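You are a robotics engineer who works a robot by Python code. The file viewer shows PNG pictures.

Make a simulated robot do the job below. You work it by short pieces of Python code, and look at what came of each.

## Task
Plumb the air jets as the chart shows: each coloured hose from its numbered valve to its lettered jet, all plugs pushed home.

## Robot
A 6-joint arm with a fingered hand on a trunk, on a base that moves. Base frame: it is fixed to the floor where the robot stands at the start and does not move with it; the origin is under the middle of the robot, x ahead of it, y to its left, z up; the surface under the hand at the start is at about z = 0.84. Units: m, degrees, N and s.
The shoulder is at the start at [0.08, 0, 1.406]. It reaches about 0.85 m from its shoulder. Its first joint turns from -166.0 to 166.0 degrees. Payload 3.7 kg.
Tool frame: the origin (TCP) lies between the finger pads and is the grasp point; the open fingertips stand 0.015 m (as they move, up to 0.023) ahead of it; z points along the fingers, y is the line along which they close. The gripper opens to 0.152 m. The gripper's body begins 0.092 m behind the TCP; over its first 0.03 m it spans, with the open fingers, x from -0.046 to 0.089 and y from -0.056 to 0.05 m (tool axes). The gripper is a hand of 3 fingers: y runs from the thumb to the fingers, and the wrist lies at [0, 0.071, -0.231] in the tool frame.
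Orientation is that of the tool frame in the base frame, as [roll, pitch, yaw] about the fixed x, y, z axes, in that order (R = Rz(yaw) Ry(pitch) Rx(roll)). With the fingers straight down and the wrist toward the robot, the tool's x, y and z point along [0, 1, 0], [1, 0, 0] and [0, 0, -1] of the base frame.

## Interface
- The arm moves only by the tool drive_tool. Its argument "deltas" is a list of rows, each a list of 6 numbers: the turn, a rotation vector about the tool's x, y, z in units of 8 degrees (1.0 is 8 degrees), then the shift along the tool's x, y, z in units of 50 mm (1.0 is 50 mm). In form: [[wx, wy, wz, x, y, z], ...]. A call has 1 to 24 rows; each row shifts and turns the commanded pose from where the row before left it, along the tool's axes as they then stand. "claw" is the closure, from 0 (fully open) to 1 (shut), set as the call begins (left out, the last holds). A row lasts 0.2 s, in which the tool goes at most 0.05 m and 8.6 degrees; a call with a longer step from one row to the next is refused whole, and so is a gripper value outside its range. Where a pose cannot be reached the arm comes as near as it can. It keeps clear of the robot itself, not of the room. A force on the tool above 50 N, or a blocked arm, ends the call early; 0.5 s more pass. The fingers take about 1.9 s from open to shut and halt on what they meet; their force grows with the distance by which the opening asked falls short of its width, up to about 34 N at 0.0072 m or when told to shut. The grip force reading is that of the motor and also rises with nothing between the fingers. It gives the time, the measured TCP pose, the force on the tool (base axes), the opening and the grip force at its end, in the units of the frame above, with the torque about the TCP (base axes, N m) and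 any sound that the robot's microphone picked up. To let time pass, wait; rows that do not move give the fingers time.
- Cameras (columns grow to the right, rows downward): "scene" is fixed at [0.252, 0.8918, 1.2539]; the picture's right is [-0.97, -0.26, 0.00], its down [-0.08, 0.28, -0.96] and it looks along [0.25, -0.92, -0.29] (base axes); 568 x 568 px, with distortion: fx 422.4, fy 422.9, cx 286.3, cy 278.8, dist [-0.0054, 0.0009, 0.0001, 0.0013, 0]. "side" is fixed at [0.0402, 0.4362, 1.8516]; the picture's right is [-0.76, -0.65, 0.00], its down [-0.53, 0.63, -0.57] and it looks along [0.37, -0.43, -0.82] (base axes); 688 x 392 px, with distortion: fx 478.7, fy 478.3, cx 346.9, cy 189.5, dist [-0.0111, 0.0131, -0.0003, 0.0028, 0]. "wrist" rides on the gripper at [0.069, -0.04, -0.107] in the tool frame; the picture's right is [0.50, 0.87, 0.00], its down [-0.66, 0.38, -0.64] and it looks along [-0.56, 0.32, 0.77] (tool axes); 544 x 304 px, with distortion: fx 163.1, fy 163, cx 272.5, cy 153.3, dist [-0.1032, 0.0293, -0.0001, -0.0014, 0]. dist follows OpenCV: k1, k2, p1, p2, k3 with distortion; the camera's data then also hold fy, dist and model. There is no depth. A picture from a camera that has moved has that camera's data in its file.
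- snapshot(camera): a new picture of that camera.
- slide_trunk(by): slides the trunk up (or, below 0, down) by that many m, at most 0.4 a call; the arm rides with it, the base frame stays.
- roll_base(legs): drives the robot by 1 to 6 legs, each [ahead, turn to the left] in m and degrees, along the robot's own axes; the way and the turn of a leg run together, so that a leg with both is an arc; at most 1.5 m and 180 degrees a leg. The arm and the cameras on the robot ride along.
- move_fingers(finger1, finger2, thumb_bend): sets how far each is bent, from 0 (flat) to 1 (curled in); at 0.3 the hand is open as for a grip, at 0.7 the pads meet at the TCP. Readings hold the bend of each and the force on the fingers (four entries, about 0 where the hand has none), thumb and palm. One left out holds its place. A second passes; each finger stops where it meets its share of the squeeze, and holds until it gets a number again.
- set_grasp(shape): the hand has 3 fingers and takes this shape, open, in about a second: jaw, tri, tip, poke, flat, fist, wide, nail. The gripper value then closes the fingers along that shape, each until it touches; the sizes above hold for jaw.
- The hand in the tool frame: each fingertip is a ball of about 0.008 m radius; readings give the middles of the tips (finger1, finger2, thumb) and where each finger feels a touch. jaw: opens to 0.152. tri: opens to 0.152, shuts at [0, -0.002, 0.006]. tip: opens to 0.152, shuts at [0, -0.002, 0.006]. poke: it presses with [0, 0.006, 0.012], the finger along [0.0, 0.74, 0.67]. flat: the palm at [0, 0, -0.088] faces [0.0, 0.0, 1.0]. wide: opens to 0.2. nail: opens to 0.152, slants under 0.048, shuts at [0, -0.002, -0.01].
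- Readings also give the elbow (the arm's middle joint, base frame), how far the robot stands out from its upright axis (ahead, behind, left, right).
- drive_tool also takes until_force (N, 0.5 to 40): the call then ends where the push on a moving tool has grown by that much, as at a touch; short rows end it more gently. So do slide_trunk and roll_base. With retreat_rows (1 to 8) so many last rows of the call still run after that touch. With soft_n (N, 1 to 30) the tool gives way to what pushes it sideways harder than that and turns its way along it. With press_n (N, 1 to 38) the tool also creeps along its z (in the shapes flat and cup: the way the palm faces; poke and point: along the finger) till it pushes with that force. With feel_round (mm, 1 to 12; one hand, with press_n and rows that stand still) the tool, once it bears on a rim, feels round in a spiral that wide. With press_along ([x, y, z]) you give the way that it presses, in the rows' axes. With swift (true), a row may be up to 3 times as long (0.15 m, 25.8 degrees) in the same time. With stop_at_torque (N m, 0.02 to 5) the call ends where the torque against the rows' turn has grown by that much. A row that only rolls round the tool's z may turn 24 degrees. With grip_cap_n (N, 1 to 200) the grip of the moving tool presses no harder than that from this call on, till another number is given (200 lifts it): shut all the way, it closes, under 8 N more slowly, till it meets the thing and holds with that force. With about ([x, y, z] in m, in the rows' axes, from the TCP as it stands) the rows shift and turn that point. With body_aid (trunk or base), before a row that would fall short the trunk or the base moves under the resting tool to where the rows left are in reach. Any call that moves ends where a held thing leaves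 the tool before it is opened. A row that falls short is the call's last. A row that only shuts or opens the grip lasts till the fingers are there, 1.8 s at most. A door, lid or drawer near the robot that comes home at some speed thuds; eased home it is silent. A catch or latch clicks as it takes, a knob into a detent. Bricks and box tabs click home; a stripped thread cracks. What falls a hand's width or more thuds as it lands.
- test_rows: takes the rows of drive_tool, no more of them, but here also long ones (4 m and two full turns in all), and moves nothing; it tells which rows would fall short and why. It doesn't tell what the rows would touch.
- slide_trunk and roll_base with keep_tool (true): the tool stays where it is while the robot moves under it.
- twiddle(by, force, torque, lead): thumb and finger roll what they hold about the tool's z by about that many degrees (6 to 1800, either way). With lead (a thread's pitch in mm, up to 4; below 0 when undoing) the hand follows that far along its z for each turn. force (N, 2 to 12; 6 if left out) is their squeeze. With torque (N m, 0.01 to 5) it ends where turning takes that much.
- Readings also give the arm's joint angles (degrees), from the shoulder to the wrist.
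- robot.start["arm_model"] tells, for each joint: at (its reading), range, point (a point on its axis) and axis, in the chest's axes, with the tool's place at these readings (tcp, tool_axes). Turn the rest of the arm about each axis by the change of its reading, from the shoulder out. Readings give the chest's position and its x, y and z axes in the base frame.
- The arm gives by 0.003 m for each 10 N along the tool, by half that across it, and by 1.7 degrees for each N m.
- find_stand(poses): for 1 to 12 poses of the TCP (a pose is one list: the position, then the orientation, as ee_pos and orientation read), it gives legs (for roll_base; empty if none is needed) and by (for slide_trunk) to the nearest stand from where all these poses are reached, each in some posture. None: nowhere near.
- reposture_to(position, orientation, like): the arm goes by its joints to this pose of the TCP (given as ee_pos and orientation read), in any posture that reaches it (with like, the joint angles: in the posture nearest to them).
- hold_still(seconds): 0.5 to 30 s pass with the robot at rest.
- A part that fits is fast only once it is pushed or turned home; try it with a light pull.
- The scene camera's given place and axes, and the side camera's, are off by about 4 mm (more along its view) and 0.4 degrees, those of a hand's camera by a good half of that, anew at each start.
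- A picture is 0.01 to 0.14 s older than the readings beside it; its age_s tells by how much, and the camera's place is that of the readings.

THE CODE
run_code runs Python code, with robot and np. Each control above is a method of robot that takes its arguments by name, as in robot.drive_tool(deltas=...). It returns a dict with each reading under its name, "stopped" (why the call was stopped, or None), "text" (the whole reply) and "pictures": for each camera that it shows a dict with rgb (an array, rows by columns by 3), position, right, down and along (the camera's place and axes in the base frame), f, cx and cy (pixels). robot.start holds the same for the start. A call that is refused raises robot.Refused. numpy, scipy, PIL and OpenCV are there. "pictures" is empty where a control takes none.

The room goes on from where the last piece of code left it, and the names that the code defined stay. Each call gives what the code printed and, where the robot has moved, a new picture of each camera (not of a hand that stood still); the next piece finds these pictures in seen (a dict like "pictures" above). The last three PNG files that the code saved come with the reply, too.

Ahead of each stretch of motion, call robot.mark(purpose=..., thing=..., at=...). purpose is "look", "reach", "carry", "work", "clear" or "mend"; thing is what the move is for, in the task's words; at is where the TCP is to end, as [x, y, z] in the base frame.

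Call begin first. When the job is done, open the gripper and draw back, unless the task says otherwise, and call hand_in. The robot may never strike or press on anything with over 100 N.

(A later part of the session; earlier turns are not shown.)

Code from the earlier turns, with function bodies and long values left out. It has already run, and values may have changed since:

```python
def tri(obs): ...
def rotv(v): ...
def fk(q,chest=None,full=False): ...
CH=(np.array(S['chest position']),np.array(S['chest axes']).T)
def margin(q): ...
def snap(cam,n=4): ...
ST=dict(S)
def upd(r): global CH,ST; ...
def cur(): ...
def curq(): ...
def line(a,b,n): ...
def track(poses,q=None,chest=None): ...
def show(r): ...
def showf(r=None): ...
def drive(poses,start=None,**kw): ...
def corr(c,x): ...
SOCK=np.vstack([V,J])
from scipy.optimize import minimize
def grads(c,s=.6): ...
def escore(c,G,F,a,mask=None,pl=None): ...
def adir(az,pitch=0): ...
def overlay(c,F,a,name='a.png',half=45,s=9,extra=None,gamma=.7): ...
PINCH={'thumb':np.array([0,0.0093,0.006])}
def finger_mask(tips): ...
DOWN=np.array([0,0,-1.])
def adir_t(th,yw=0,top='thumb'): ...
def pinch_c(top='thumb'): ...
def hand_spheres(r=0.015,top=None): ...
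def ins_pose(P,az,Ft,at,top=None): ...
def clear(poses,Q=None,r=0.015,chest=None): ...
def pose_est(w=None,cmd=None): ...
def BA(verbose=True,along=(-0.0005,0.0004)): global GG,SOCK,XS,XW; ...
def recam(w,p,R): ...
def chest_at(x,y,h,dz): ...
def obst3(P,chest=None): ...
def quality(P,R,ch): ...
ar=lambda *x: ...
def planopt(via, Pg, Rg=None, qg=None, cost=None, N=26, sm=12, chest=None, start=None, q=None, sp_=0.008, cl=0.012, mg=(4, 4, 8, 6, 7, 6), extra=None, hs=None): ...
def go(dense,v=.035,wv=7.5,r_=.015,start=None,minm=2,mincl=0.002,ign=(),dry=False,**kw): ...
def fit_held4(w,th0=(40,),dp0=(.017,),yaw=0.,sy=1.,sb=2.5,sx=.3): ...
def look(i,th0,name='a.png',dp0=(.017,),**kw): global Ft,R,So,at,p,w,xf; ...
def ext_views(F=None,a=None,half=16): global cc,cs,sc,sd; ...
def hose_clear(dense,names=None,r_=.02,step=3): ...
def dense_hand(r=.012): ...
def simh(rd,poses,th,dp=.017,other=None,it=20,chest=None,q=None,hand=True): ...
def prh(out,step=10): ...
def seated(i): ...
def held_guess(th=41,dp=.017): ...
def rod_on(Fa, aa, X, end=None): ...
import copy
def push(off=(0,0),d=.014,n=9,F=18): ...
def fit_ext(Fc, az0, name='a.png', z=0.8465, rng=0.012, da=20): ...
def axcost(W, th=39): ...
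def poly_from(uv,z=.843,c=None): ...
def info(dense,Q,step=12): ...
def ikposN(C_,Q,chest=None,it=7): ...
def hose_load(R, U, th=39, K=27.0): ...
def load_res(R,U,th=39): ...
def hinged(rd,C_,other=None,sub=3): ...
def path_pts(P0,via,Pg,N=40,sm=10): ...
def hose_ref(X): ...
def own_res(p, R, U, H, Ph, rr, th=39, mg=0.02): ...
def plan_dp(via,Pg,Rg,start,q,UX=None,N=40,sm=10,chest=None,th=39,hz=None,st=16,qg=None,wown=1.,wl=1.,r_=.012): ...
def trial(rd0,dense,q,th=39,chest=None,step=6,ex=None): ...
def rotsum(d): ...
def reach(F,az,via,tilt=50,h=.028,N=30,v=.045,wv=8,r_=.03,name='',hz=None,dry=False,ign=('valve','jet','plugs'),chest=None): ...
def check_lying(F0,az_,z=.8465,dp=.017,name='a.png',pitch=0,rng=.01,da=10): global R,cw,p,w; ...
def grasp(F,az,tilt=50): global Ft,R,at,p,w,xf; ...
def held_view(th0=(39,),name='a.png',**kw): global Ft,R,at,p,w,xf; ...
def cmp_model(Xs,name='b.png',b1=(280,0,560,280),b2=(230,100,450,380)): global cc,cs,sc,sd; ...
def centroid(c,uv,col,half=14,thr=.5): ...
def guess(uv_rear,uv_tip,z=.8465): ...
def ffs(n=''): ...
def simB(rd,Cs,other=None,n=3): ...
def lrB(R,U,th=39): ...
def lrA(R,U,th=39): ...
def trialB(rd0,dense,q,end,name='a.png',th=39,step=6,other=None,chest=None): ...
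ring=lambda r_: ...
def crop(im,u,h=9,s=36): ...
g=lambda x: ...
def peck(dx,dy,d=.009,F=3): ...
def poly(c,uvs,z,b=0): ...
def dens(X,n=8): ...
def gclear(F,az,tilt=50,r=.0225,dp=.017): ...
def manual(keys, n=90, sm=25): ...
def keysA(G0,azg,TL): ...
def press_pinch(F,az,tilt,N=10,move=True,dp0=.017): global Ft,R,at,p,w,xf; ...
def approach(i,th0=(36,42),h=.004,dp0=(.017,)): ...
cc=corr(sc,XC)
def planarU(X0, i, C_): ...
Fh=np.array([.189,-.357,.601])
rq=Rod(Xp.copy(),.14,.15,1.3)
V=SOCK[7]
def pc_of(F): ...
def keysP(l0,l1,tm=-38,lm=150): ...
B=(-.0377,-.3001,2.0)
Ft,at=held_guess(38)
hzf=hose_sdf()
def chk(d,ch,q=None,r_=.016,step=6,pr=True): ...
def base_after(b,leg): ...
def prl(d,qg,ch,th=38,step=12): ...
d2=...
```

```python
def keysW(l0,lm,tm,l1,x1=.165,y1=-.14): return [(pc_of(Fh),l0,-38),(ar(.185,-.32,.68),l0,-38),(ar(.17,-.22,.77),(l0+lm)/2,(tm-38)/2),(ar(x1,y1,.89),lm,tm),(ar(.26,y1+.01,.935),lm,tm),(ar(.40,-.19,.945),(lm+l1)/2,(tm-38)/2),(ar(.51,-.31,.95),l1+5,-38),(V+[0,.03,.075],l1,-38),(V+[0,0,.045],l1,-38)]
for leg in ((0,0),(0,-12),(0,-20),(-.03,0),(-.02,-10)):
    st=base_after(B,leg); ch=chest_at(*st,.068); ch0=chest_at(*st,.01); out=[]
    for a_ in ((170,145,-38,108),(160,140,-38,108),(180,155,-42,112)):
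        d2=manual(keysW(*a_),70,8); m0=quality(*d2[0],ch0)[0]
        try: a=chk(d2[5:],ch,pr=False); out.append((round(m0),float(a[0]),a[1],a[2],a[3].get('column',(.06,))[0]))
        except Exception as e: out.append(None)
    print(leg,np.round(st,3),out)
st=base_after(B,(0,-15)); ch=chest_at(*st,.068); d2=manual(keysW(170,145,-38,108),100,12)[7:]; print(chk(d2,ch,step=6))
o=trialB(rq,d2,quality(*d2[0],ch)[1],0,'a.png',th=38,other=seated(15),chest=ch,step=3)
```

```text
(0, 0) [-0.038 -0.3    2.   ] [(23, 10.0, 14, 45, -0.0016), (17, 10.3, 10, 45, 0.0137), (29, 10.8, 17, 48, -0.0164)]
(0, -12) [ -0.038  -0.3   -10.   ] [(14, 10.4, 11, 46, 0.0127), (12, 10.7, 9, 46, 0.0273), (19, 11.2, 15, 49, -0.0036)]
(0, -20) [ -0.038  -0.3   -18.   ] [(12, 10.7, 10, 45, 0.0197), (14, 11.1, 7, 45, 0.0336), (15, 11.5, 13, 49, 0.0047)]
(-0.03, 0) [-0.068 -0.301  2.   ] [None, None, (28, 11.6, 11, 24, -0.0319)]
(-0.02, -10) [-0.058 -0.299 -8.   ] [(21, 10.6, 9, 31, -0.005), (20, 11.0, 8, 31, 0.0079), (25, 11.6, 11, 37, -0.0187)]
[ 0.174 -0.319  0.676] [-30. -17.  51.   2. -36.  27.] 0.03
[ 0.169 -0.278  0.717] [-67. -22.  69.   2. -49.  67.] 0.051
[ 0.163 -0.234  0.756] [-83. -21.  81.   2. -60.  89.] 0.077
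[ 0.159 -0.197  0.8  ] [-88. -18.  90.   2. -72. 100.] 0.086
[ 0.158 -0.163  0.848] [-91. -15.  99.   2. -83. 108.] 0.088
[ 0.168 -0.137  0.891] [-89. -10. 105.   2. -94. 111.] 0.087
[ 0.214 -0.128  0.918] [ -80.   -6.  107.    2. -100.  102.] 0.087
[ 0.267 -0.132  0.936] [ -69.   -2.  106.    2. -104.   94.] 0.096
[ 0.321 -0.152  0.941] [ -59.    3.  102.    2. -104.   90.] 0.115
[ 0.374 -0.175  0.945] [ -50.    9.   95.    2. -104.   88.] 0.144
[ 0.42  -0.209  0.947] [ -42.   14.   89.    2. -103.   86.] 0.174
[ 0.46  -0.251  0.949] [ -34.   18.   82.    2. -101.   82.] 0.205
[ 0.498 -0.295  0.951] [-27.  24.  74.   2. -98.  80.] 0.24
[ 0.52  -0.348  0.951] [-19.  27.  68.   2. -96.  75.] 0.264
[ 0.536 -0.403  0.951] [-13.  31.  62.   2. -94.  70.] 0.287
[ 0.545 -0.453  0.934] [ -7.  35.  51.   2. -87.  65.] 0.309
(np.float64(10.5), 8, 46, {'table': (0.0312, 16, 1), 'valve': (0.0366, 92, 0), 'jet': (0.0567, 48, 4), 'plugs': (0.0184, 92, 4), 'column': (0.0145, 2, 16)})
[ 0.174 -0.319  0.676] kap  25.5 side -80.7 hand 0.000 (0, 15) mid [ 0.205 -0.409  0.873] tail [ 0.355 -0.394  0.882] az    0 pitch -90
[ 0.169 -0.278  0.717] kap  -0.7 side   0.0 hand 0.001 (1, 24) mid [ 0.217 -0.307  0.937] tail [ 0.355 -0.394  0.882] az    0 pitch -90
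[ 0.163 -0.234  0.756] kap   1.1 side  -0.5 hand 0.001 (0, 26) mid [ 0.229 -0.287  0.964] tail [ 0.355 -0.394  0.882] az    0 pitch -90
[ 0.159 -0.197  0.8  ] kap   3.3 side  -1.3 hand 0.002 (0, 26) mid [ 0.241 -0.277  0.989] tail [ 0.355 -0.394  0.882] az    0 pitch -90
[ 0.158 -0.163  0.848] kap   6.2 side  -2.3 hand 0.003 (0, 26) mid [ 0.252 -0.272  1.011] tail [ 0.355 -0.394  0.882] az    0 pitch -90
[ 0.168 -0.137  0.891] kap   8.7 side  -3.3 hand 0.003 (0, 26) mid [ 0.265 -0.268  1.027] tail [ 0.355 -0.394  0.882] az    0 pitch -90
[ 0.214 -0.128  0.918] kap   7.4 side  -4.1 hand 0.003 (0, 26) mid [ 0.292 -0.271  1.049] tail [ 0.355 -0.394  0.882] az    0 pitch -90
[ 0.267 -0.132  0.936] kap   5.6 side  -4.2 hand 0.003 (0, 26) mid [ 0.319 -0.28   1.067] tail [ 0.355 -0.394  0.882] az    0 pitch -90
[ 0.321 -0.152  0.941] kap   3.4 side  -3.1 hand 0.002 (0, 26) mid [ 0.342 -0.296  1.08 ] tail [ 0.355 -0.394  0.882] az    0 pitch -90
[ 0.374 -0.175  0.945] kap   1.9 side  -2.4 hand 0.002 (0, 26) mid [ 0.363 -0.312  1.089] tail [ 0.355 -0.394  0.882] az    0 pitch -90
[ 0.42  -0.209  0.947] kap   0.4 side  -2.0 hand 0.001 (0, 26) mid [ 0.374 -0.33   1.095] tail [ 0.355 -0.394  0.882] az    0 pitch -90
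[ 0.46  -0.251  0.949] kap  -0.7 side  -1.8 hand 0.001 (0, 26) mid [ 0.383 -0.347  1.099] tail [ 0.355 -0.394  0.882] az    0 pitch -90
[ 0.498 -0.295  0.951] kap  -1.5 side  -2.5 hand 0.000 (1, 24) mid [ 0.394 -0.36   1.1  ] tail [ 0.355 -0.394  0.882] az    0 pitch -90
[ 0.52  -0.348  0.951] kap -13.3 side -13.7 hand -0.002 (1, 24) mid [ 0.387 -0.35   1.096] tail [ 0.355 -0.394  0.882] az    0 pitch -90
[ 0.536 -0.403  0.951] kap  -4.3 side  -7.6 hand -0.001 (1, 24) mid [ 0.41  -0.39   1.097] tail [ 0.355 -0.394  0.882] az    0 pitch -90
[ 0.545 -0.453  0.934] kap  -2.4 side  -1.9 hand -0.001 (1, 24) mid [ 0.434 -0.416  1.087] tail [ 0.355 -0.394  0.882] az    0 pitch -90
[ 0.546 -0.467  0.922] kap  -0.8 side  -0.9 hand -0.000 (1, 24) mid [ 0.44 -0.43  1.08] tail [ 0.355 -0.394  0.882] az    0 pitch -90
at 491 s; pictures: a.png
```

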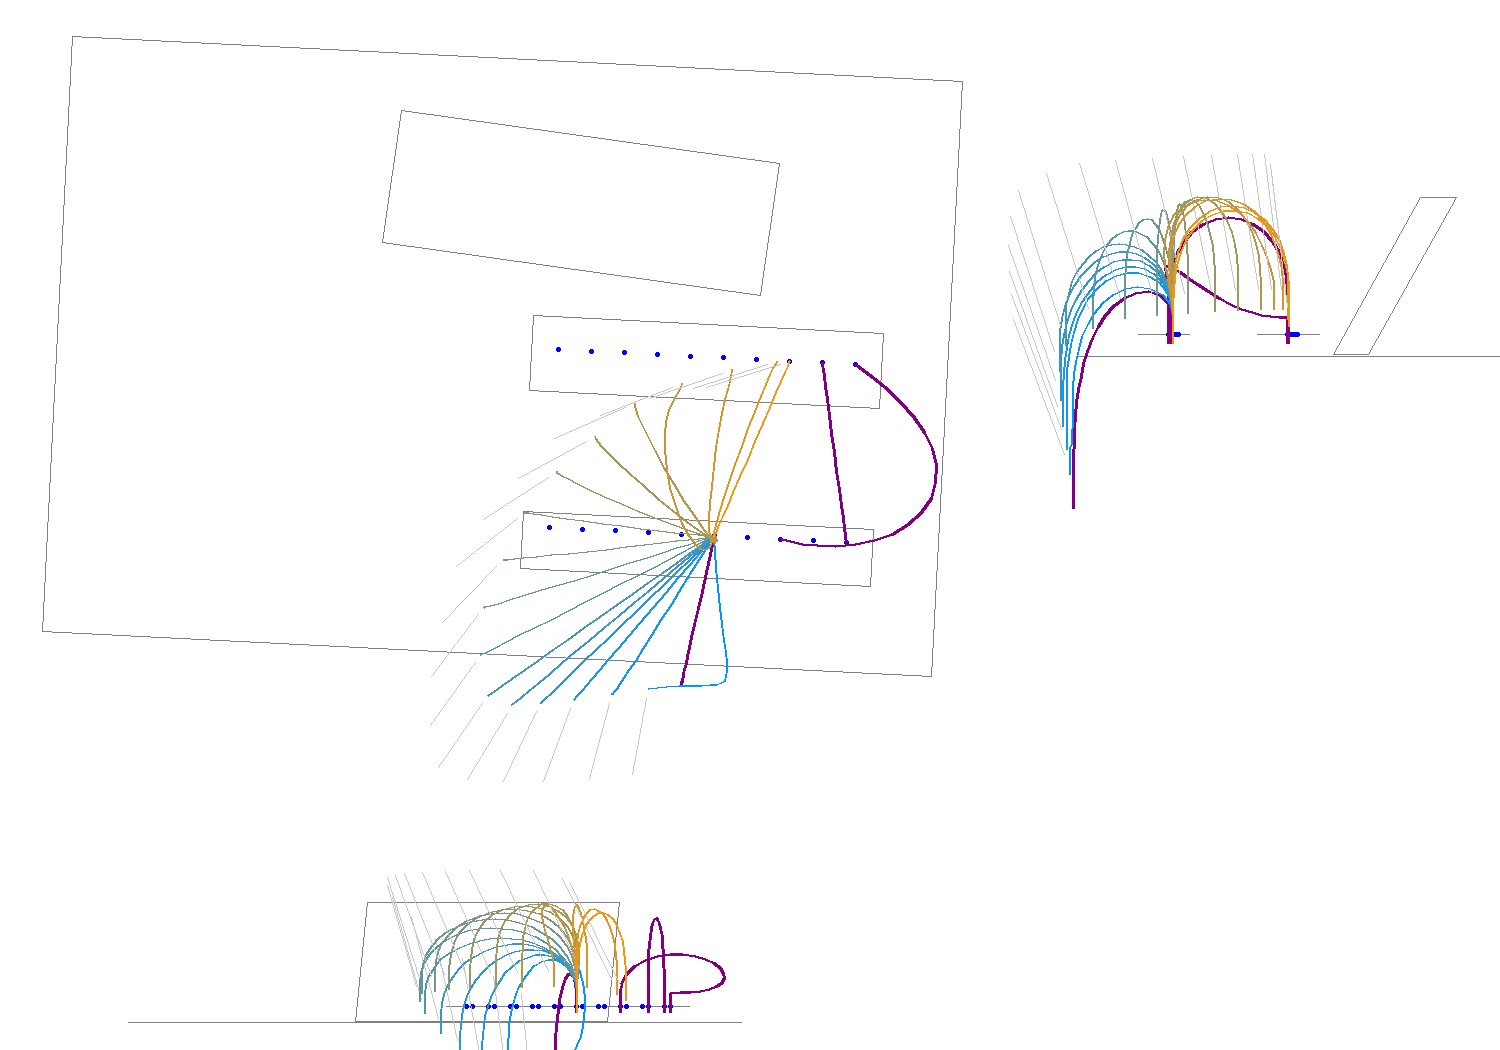

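```python
L0=160; Pq,Rq=ins_pose(Fh+adir(L0)*.028+[0,0,.056],L0,Ft,at); qq=quality(Pq,Rq,CH)[1]
d,Q=planopt([ar(.31,-.24,.945),ar(.17,-.21,.89),ar(.15,-.27,.76)],Pq,Rq,qg=qq,extra=lambda P:hzf(P)-.005,hs=hand_spheres(.026)); prl(d,curq(),CH); print(rotsum(d),hose_clear(d,r_=.026,step=10))
if rotsum(d)<110:
    r=go(d,.04,6,r_=.026)
    if r is not None:
        r=upd(robot.slide_trunk(by=-.055)); show(r)
        w=snap('wrist',6); p,R=pose_est(w); cw=corr(recam(w,p,R),XW); overlay(cw,Fh,DOWN,'a.png',half=40,s=10,gamma=.6); So=Fh; ext_views(Fh,DOWN,half=24)
```

```text
[ 0.433 -0.326  0.956] lean  120 pitch -96 xz 0.00 [  -9.    8.   97.   -4. -103.   70.]
[ 0.39  -0.296  0.952] lean  123 pitch -94 xz -0.01 [ -15.    1.  104.   -3. -105.   72.]
[ 0.347 -0.266  0.948] lean  128 pitch -92 xz -0.02 [ -21.   -4.  110.   -1. -107.   75.]
[ 0.304 -0.24   0.942] lean  132 pitch -88 xz -0.03 [ -28.   -9.  114.    3. -108.   78.]
[ 0.256 -0.228  0.924] lean  137 pitch -83 xz -0.07 [ -32.  -13.  116.    8. -108.   79.]
[ 0.208 -0.218  0.905] lean  142 pitch -76 xz -0.10 [ -35.  -17.  116.   14. -108.   79.]
[ 0.17  -0.215  0.88 ] lean  147 pitch -69 xz -0.12 [ -35.  -20.  113.   19. -107.   74.]
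[ 0.161 -0.236  0.834] lean  151 pitch -64 xz -0.13 [ -26.  -20.  102.   19. -104.   59.]
[ 0.154 -0.258  0.787] lean  155 pitch -60 xz -0.09 [-14. -19.  91.  17. -99.  40.]
[ 0.15  -0.284  0.742] lean  157 pitch -61 xz -0.01 [  0. -18.  79.  11. -89.  21.]
[ 0.148 -0.317  0.701] lean  159 pitch -73 xz 0.05 [ 17. -20.  68.   5. -66.   2.]
85.38016911488974 [(0.072, 5), (0.064, 5), (0.071, 5), (0.085, 5), (0.094, 5), (0.097, 5), (0.106, 5), (0.113, 5), (0.095, 5), (0.073, 5), (0.052, 6), (0.035, 5), (0.026, 5), (0.026, 4)]
rows 18 margin 7.0 step 14.6 q3min 48 {'table': (0.0123, 10, 2), 'jet': (0.051, 4, 0), 'column': (0.0066, 14, 16)} qend [ 33. -18.  49.  -1. -32. -10.]
t 494.7 stop None pos [0.148, -0.3397, 0.6676] rpy [142.0, -0.4, 70.2] F [0.5, -0.3, -0.1] w 0.0386 ff 0.1 q [32.9, -17.9, 0.0, 47.9, -0.2, -31.9, -10.9] chest [-0.0383, -0.3006, 1.4743]
t 495.9 stop None pos [0.1485, -0.3403, 0.6146] rpy [142.1, -0.1, 69.9] F [-0.1, 0.4, -0.2] w 0.0384 ff 0.0 q [31.7, -18.2, 0.0, 48.6, -0.4, -32.5, -9.4] chest [-0.0379, -0.3003, 1.4182]
at 496 s; pictures: scene, wrist, side, a.png, b.png
```

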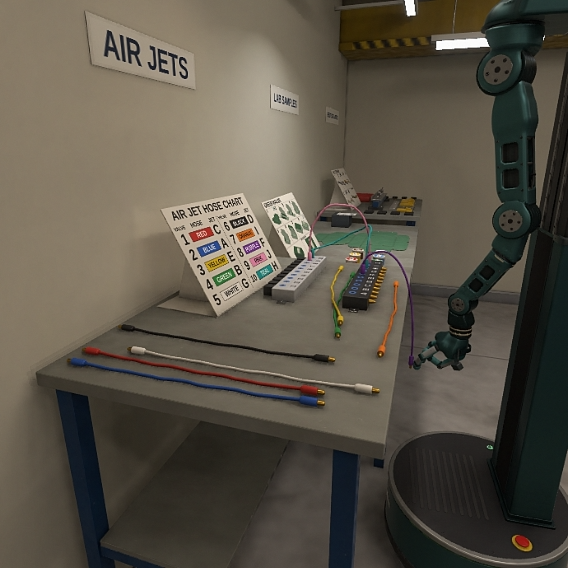

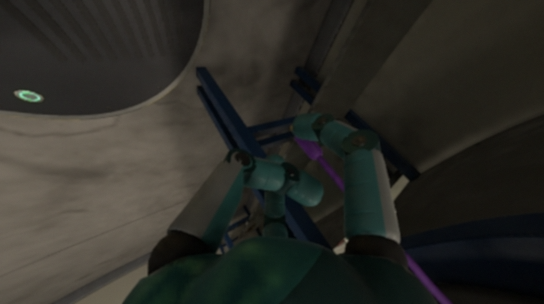

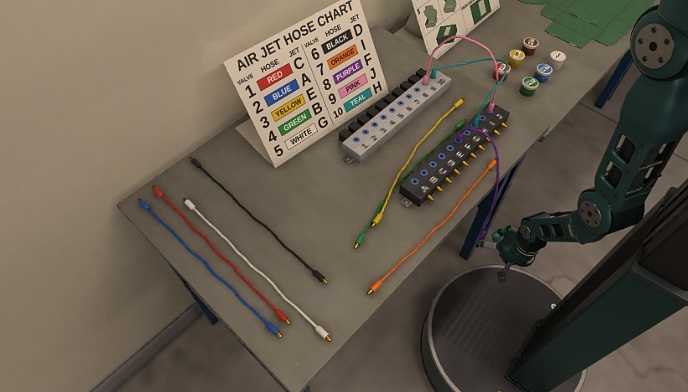

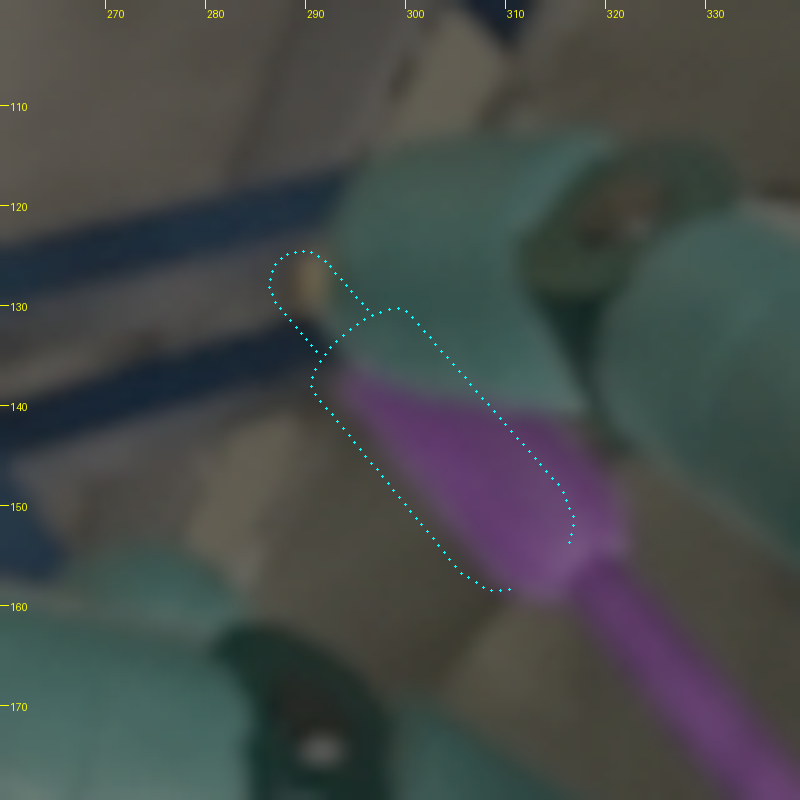

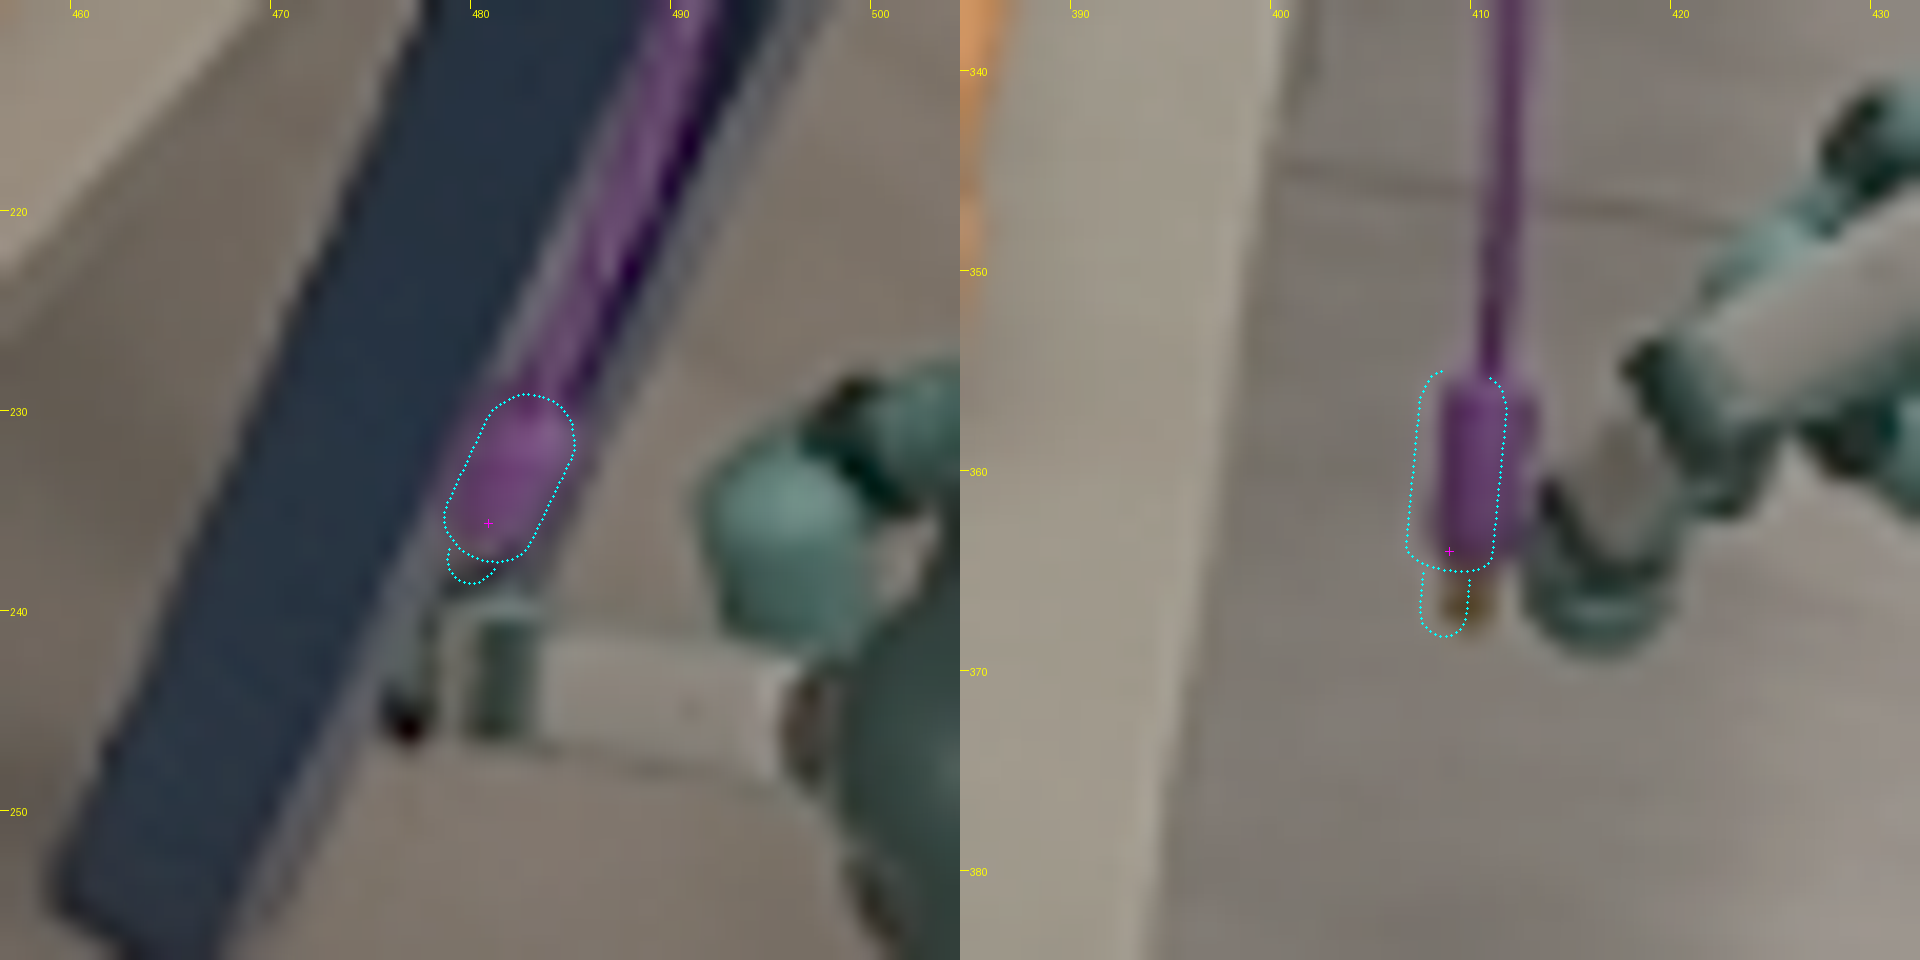

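```python
def fit_hang(F0,sig=(.002,.006,.002),a0=DOWN,name='a.png',sa=2.):
    global w,p,R,cw
    w=snap('wrist',8); p,R=pose_est(w); cw=corr(recam(w,p,R),XW); mk=finger_mask(ST['fingertips']); G=grads(cw); sg=np.array(sig)*1e3
    def un(x): return F0+x[:3]/1e3,rotv(np.radians([x[3],x[4],0]))@a0
    def f(x): return -escore(cw,G,*un(x),mk)+.004*(((x[:3]/sg)**2).sum()+((x[3:]/sa)**2).sum())
    rs=[minimize(f,x0,method='Nelder-Mead',options=dict(xatol=.03,fatol=1e-5,initial_simplex=x0+np.vstack([np.zeros(5),np.diag([1.5,2,1.5,1.5,1.5])]))) for x0 in [np.array([dx,dy,0,0,0.]) for dx in (-2,0,2) for dy in (-4,0,4)]]
    o=min(rs,key=lambda o:o.fun); F,a=un(o.x); overlay(cw,F,a,name,half=40,s=10,gamma=.5)
    Fl=R.T@(F-p)-pinch_c(); al=R.T@a; th=np.degrees(np.arctan2(-al[1],al[2])); print('F',np.round(F,4),'dx',np.round(o.x,1),'score %.2f | in the hand: dp %.1f b %.1f side %.1f th %.1f'%(-o.fun,Fl@al*1e3,Fl@adir_t(th+90)*1e3,Fl[0]*1e3,th)); return F,a
Fh2,ah=fit_hang(Fh)
cc['cx']+=1
print(tri([(cw,(316,154.5)),(cc,(410.8,355.3))]),tri([(cw,(290.5,125.5)),(cc,(409.8,368))]))
```

```text
F [ 0.1889 -0.3538  0.6043] dx [-0.1  3.2  3.3 -0.9  1.5] score 0.42 | in the hand: dp 12.9 b -29.0 side 2.2 th 39.0
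(array([ 0.1893, -0.3536,  0.6325]), [array([0.2, 0.6]), array([-0.1,  0.2])]) (array([ 0.1886, -0.3532,  0.5897]), [array([-0.2, -0.3]), array([-0. , -0.1])])
at 496 s; pictures: a.png
```

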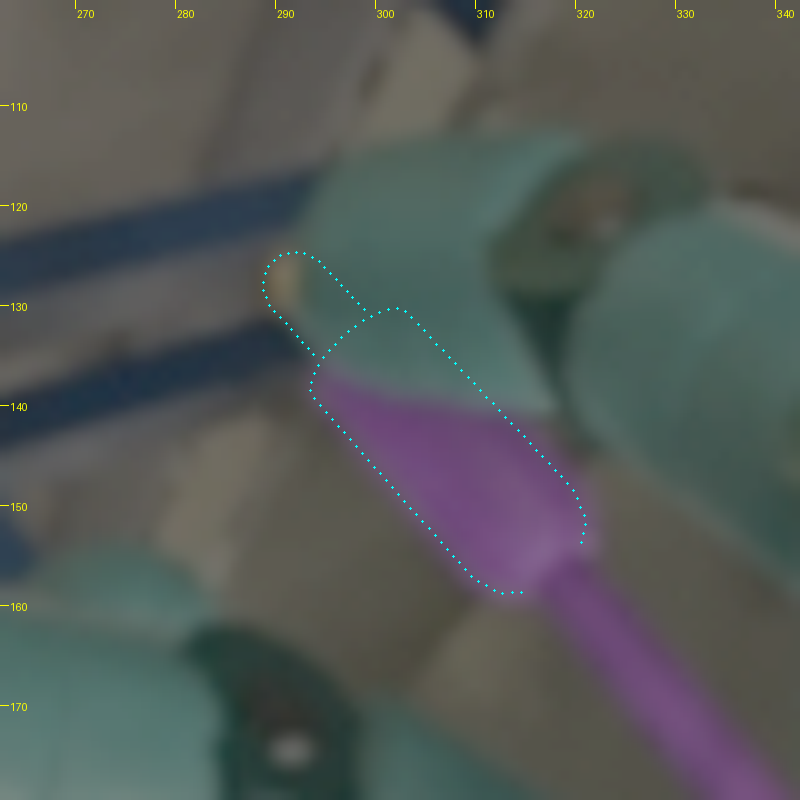

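```python
Fh2=np.array([.189,-.3537,.6037]); at=adir_t(38.5); Ft=ar(0,.007,.005)+at*.018+adir_t(128.5)*-.001
Pg,Rg=ins_pose(Fh2,L0,Ft,at); r=drive(line((p,R),(Pg,Rg),4)+[(Pg,Rg)],start=(p,R))
r=upd(robot.move_fingers(finger1=.65,finger2=.65)); showf()
Fh3,ah=fit_hang(Fh2,(.002,.002,.003)); ext_views(Fh3,ah,half=16)
```

```text
t 497.2 stop None pos [0.1811, -0.3499, 0.622] rpy [141.4, 0.0, 69.9] F [0.0, 0.2, 0.6] w 0.0384 ff 0.1 q [23.8, -16.1, 0.0, 50.9, -0.1, -36.1, -1.7] chest [-0.0378, -0.3015, 1.4188]
bend [0.65, 0.65, 1.0] forces [0.0, 0.1, 0.0, 0.1, 0.1, 0.1] tips [[0.0158, 0.0092, 0.0059], [-0.0148, 0.0091, 0.006], [0.0008, 0.0299, -0.0398]] {}
F [ 0.1906 -0.3548  0.6059] dx [ 1.6 -1.1  2.2  0.2 -0.4] score 0.56 | in the hand: dp 17.6 b 0.3 side -1.4 th 38.4
at 500 s; pictures: scene, wrist, side, a.png, b.png
```

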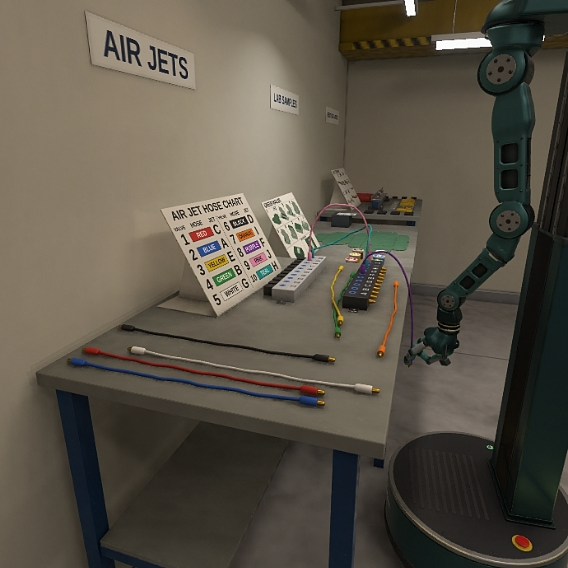

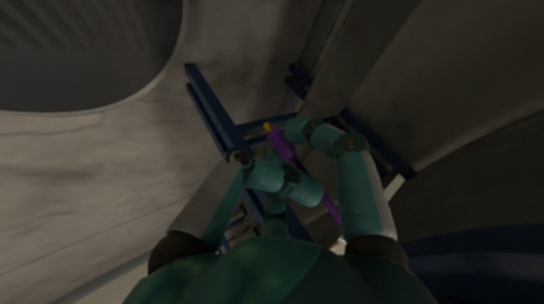

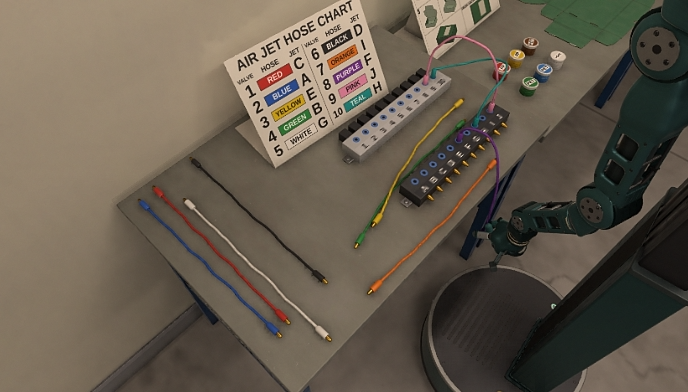

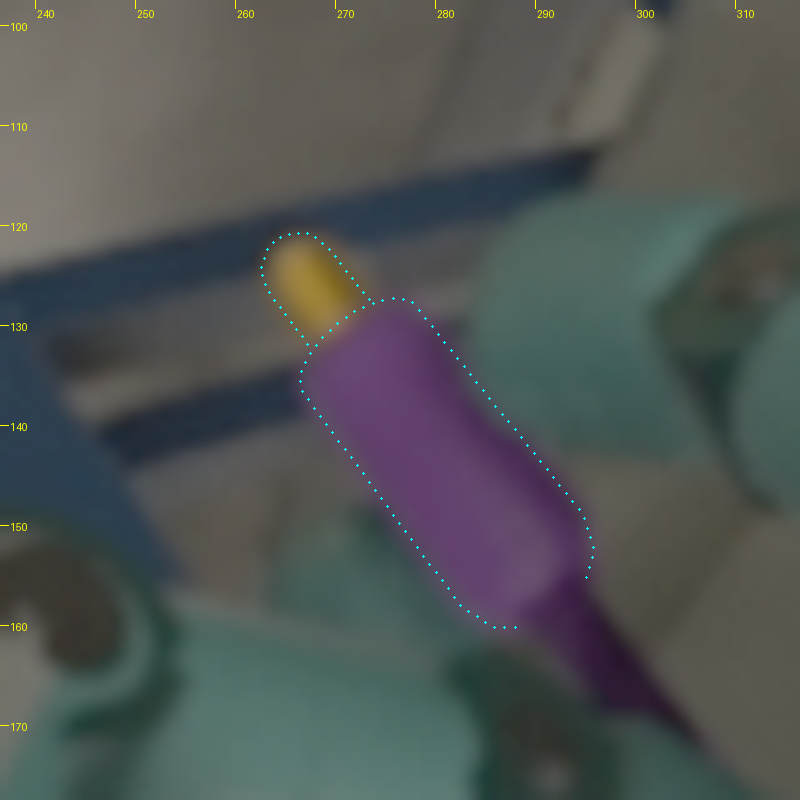

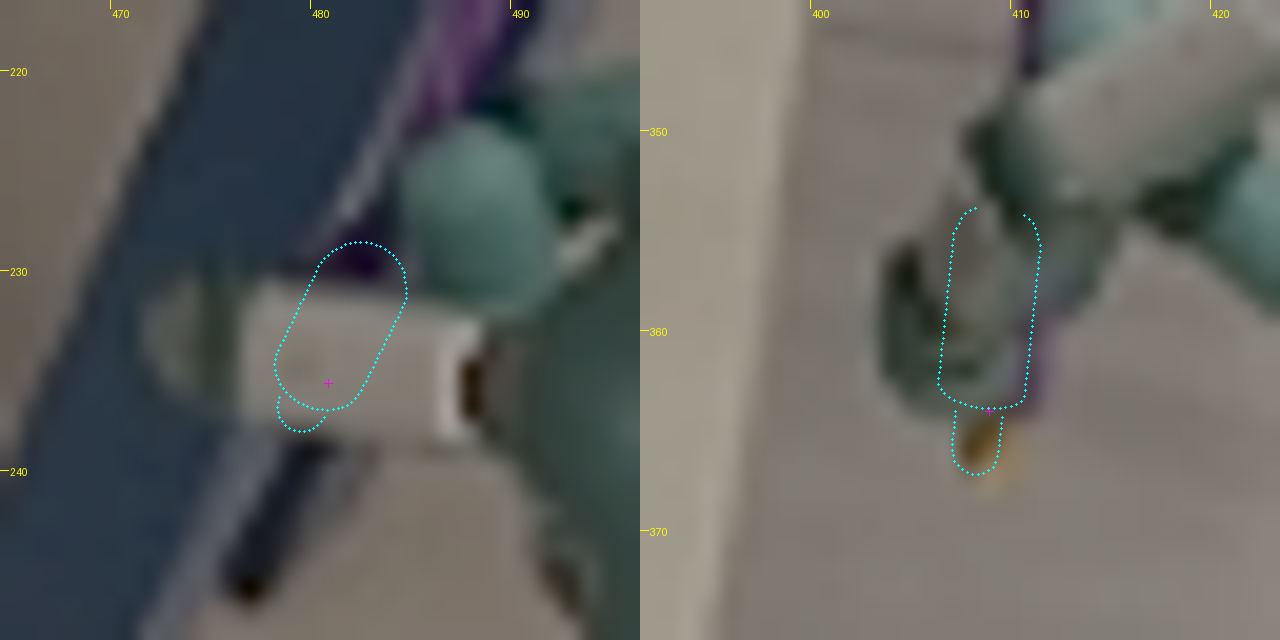

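```python
r=upd(robot.move_fingers(finger1=1,finger2=1)); showf()
w=snap('wrist',6); Ft,at,xf,s_,c=fit_held4(w,th0=(39,),dp0=(.017,)); print(np.round(xf,1),round(s_,2)); overlay(c,Ft,at,'a.png',half=36,s=12,gamma=.5); p,R=pose_est(w)
```

```text
bend [0.68, 0.68, 1.0] forces [16.5, 16.6, 0.0, 0.0, 0.0, 0.0] tips [[0.0115, 0.0066, 0.0049], [-0.0126, 0.0068, 0.0045], [0.0008, 0.0299, -0.0398]] {'touch': [[0.0055, 0.0051, 0.004], [-0.0067, 0.0073, 0.0048], None]}
[39.8 15.9  1.3 -0.2 -0.1] 0.52
at 501 s; pictures: scene, wrist, side, a.png
```

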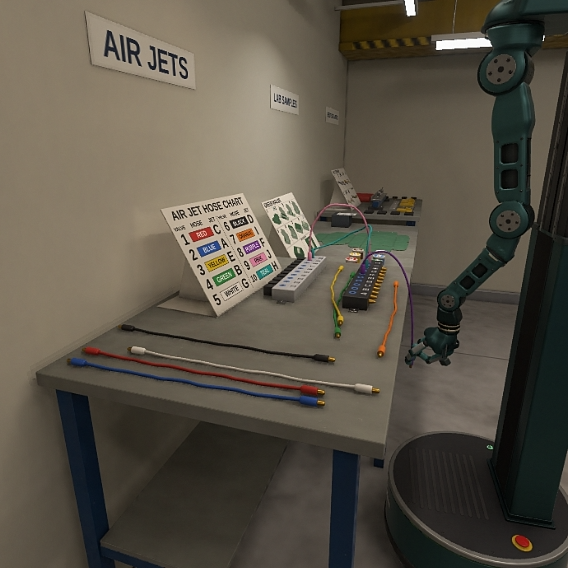

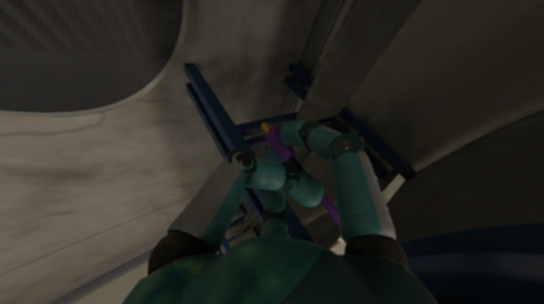

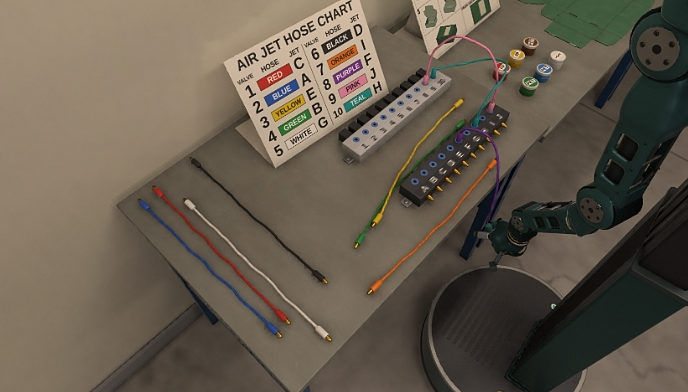

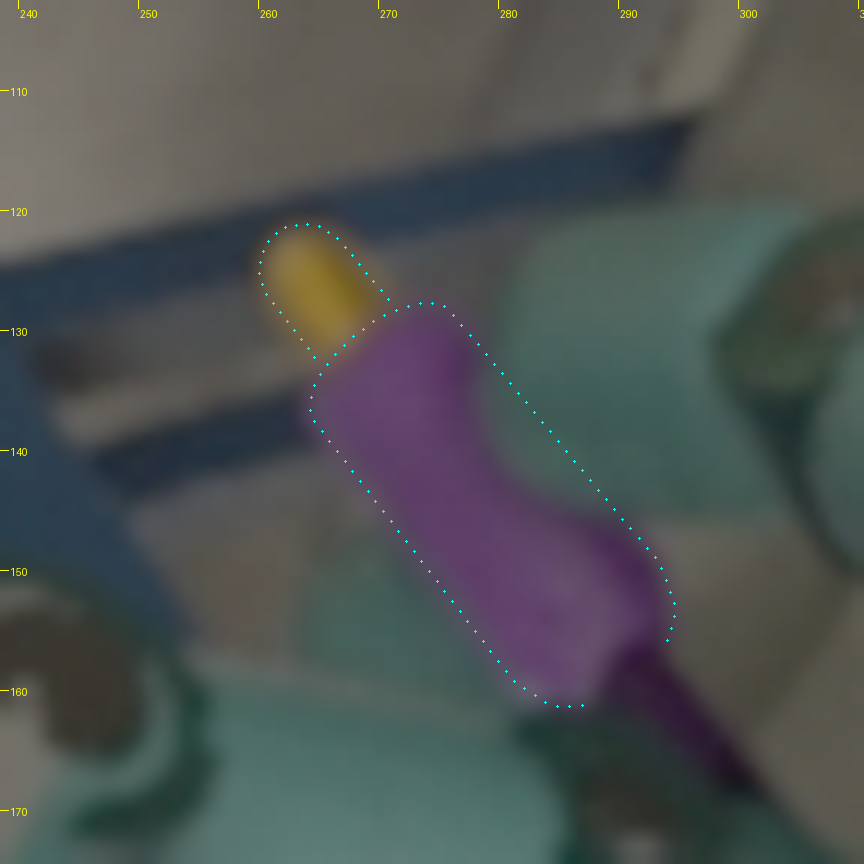

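```python
V=SOCK[7]; Pi,Ri=ins_pose(V+[0,0,.0145+.016],100,Ft,at)
robot.mark(purpose='carry',thing='purple plug to valve 8',at=[float(v) for v in Pi])
r=upd(robot.slide_trunk(by=.055)); show(r); showf()
w=snap('wrist',6); Ft,at,xf,s_,c=fit_held4(w,th0=(39,),dp0=(.017,)); print(np.round(xf,1),round(s_,2)); overlay(c,Ft,at,'a.png',half=36,s=12,gamma=.5); p,R=pose_est(w)
Pi,Ri=ins_pose(V+[0,0,.0145+.016],100,Ft,at); Gi=Pi+Ri@PINCH['thumb']; thf=-np.degrees(np.arctan2(-at[1],at[2])); p,R=cur(); G0=p+R@PINCH['thumb']
ks=[(G0,160,-38.5),(ar(.18,-.30,.715),157,-37),(ar(.17,-.22,.78),150,-35),(ar(.17,-.15,.89),142,-34),(ar(.265,-.135,.935),135,-36),(ar(.40,-.19,.945),120,-38),(ar(.51,-.31,.95),106,-39),(Gi+[0,.03,.028],100,thf),(Gi,100,thf)]
d=manual(ks,100,12); d[0]=(p,R); d[-1]=(Pi,Ri); go(d,.025,4.5,r_=.016,dry=True)
rq2=copy.deepcopy(rq); simB(rq2,[(Fh+[0,0,z],DOWN) for z in np.linspace(0,.058,8)],seated(15)); o=simh(rq2,d[::2],39,other=seated(15)); print([(round(x[3]),round(x[4])) for x in o[::3]])
```

```text
t 502.0 stop None pos [0.1804, -0.3509, 0.6776] rpy [141.3, 0.0, 69.9] F [-0.3, 0.0, -0.3] w 0.0363 ff 16.2 q [24.0, -15.9, 0.0, 50.1, 0.0, -35.5, -2.0] chest [-0.0375, -0.2998, 1.4747]
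bend [0.68, 0.68, 1.0] forces [16.5, 16.6, 0.1, 0.0, 0.0, 0.1] tips [[0.0115, 0.0066, 0.0049], [-0.0126, 0.0068, 0.0045], [0.0001, 0.0284, -0.0403]] {'touch': [[0.006, 0.0064, 0.0041], [-0.0075, 0.0068, 0.0044], None]}
[40.  16.3  0.6 -0.6 -0.1] 0.51
rows 37 margin 10.5 step 21.7 q3min 37 {'table': (0.0249, 5, 2), 'valve': (0.0367, 36, 4), 'jet': (0.057, 19, 4), 'plugs': (0.017, 36, 4), 'column': (-0.0048, 2, 16)} qend [ 11.  40.  38.   0. -77.  70.]
NOT DRIVEN {'column': (-0.0048, 2, 16)}
[(-3, 0), (-2, 0), (-1, 0), (1, 0), (3, -1), (6, -2), (7, -2), (6, -3), (5, -3), (3, -2), (2, -2), (0, -2), (0, -1), (-1, -2), (-10, -11), (-3, -4), (-5, -5)]
at 502 s; pictures: scene, wrist, side, a.png
```

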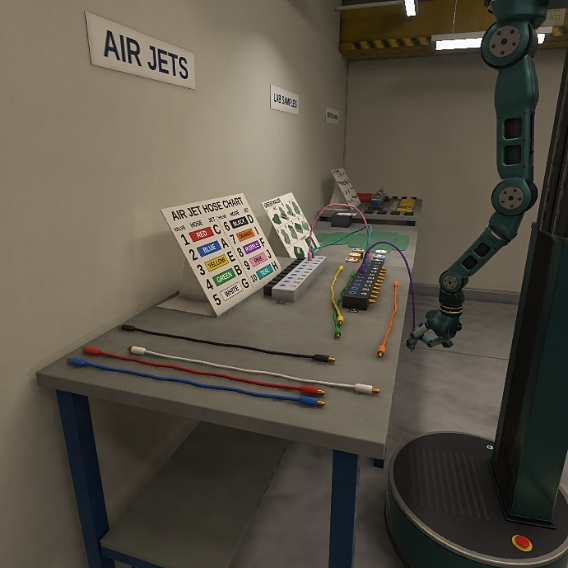

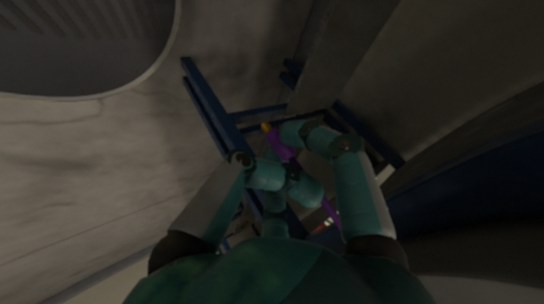

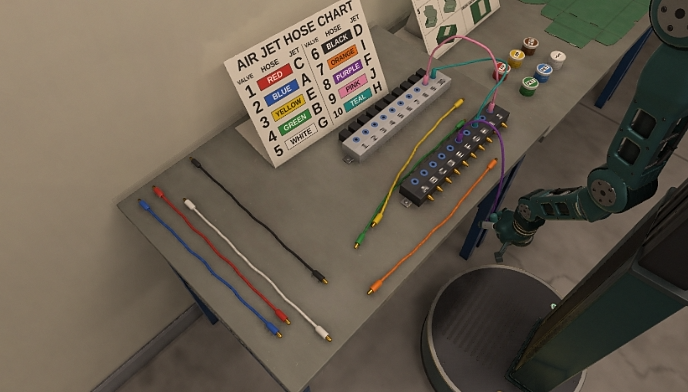

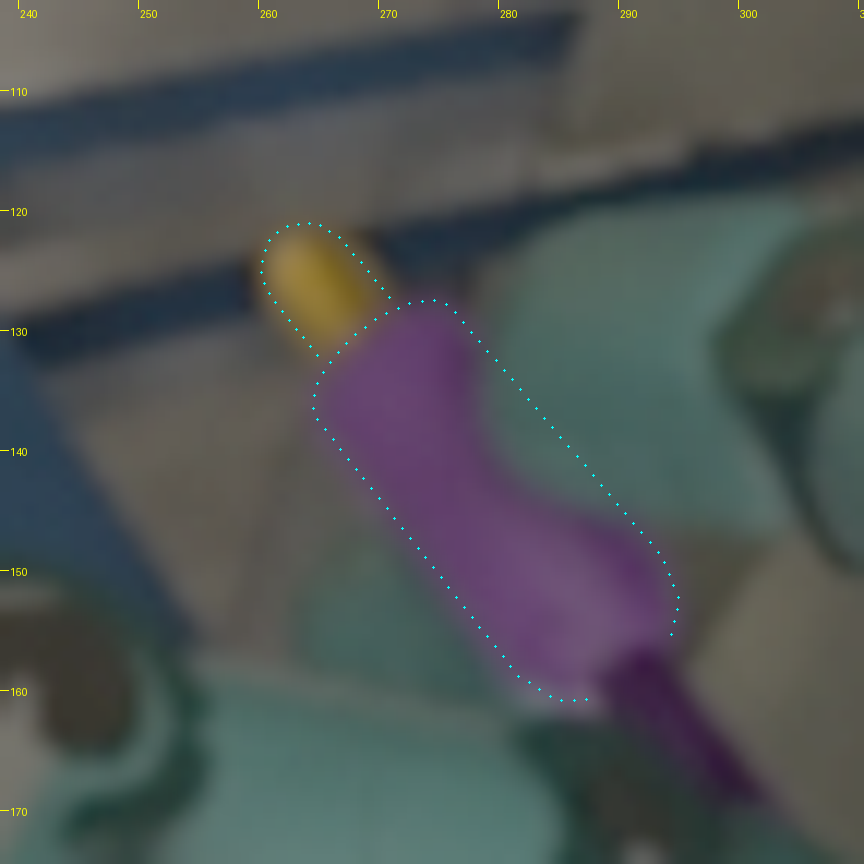

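```python
ks=[(G0,160,-38.5),(ar(.188,-.285,.68),155,-37),(ar(.175,-.215,.765),148,-35),(ar(.172,-.15,.89),141,-34),(ar(.265,-.135,.935),134,-36),(ar(.40,-.19,.955),118,-38),(ar(.51,-.31,.965),104,-39),(Gi+[0,.03,.035],100,thf),(Gi,100,thf)]
d=manual(ks,100,12); d[0]=(p,R); d[-1]=(Pi,Ri)
o=simh(copy.deepcopy(rq2),d[::2],39,other=seated(15)); print([(round(x[3]),round(x[4])) for x in o[::3]])
r=go(d,.022,4.5,r_=.016); showf()
if r is not None: look(7,(36,42),dp0=(.016,))
```

```text
[(73, 3), (74, -7), (47, 2), (63, -7), (81, -21), (86, -25), (71, -9), (66, -25), (54, -40), (32, -54), (13, -71), (-12, -76), (-25, -72), (-31, -64), (-39, -46), (-56, -8), (-24, -13)]
rows 43 margin 9.5 step 23.2 q3min 37 {'table': (0.0196, 7, 2), 'valve': (0.0367, 42, 4), 'plugs': (0.017, 42, 4), 'column': (0.0231, 1, 16)} qend [ 11.  40.  38.   0. -77.  70.]
t 511.8 stop None pos [0.5472, -0.4691, 0.9193] rpy [139.8, -0.4, 10.4] F [0.3, 0.1, -0.3] w 0.0367 ff 16.2 q [11.2, 40.3, 0.0, 36.0, 0.0, -75.7, 70.4] chest [-0.0379, -0.2994, 1.4747]
bend [0.68, 0.68, 1.0] forces [16.1, 16.3, 0.0, 0.0, 0.0, 0.1] tips [[0.0107, 0.0071, 0.004], [-0.0126, 0.0068, 0.0045], [-0.0002, 0.0293, -0.0404]] {'touch': [[0.007, 0.0059, 0.0036], [-0.0062, 0.0066, 0.0051], None]}
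fit [36.7 16.5  0.7 -0.7 -0.1] 0.52 rings [ 0.1 -0.1 -0.2] [('6', 0.86), ('7', 0.87), ('8', 0.86)] | tip-socket mm [-0.  -1.1 14.7] axis deg [ 0.4 -3.5]
at 512 s; pictures: scene, wrist, side, a.png
```

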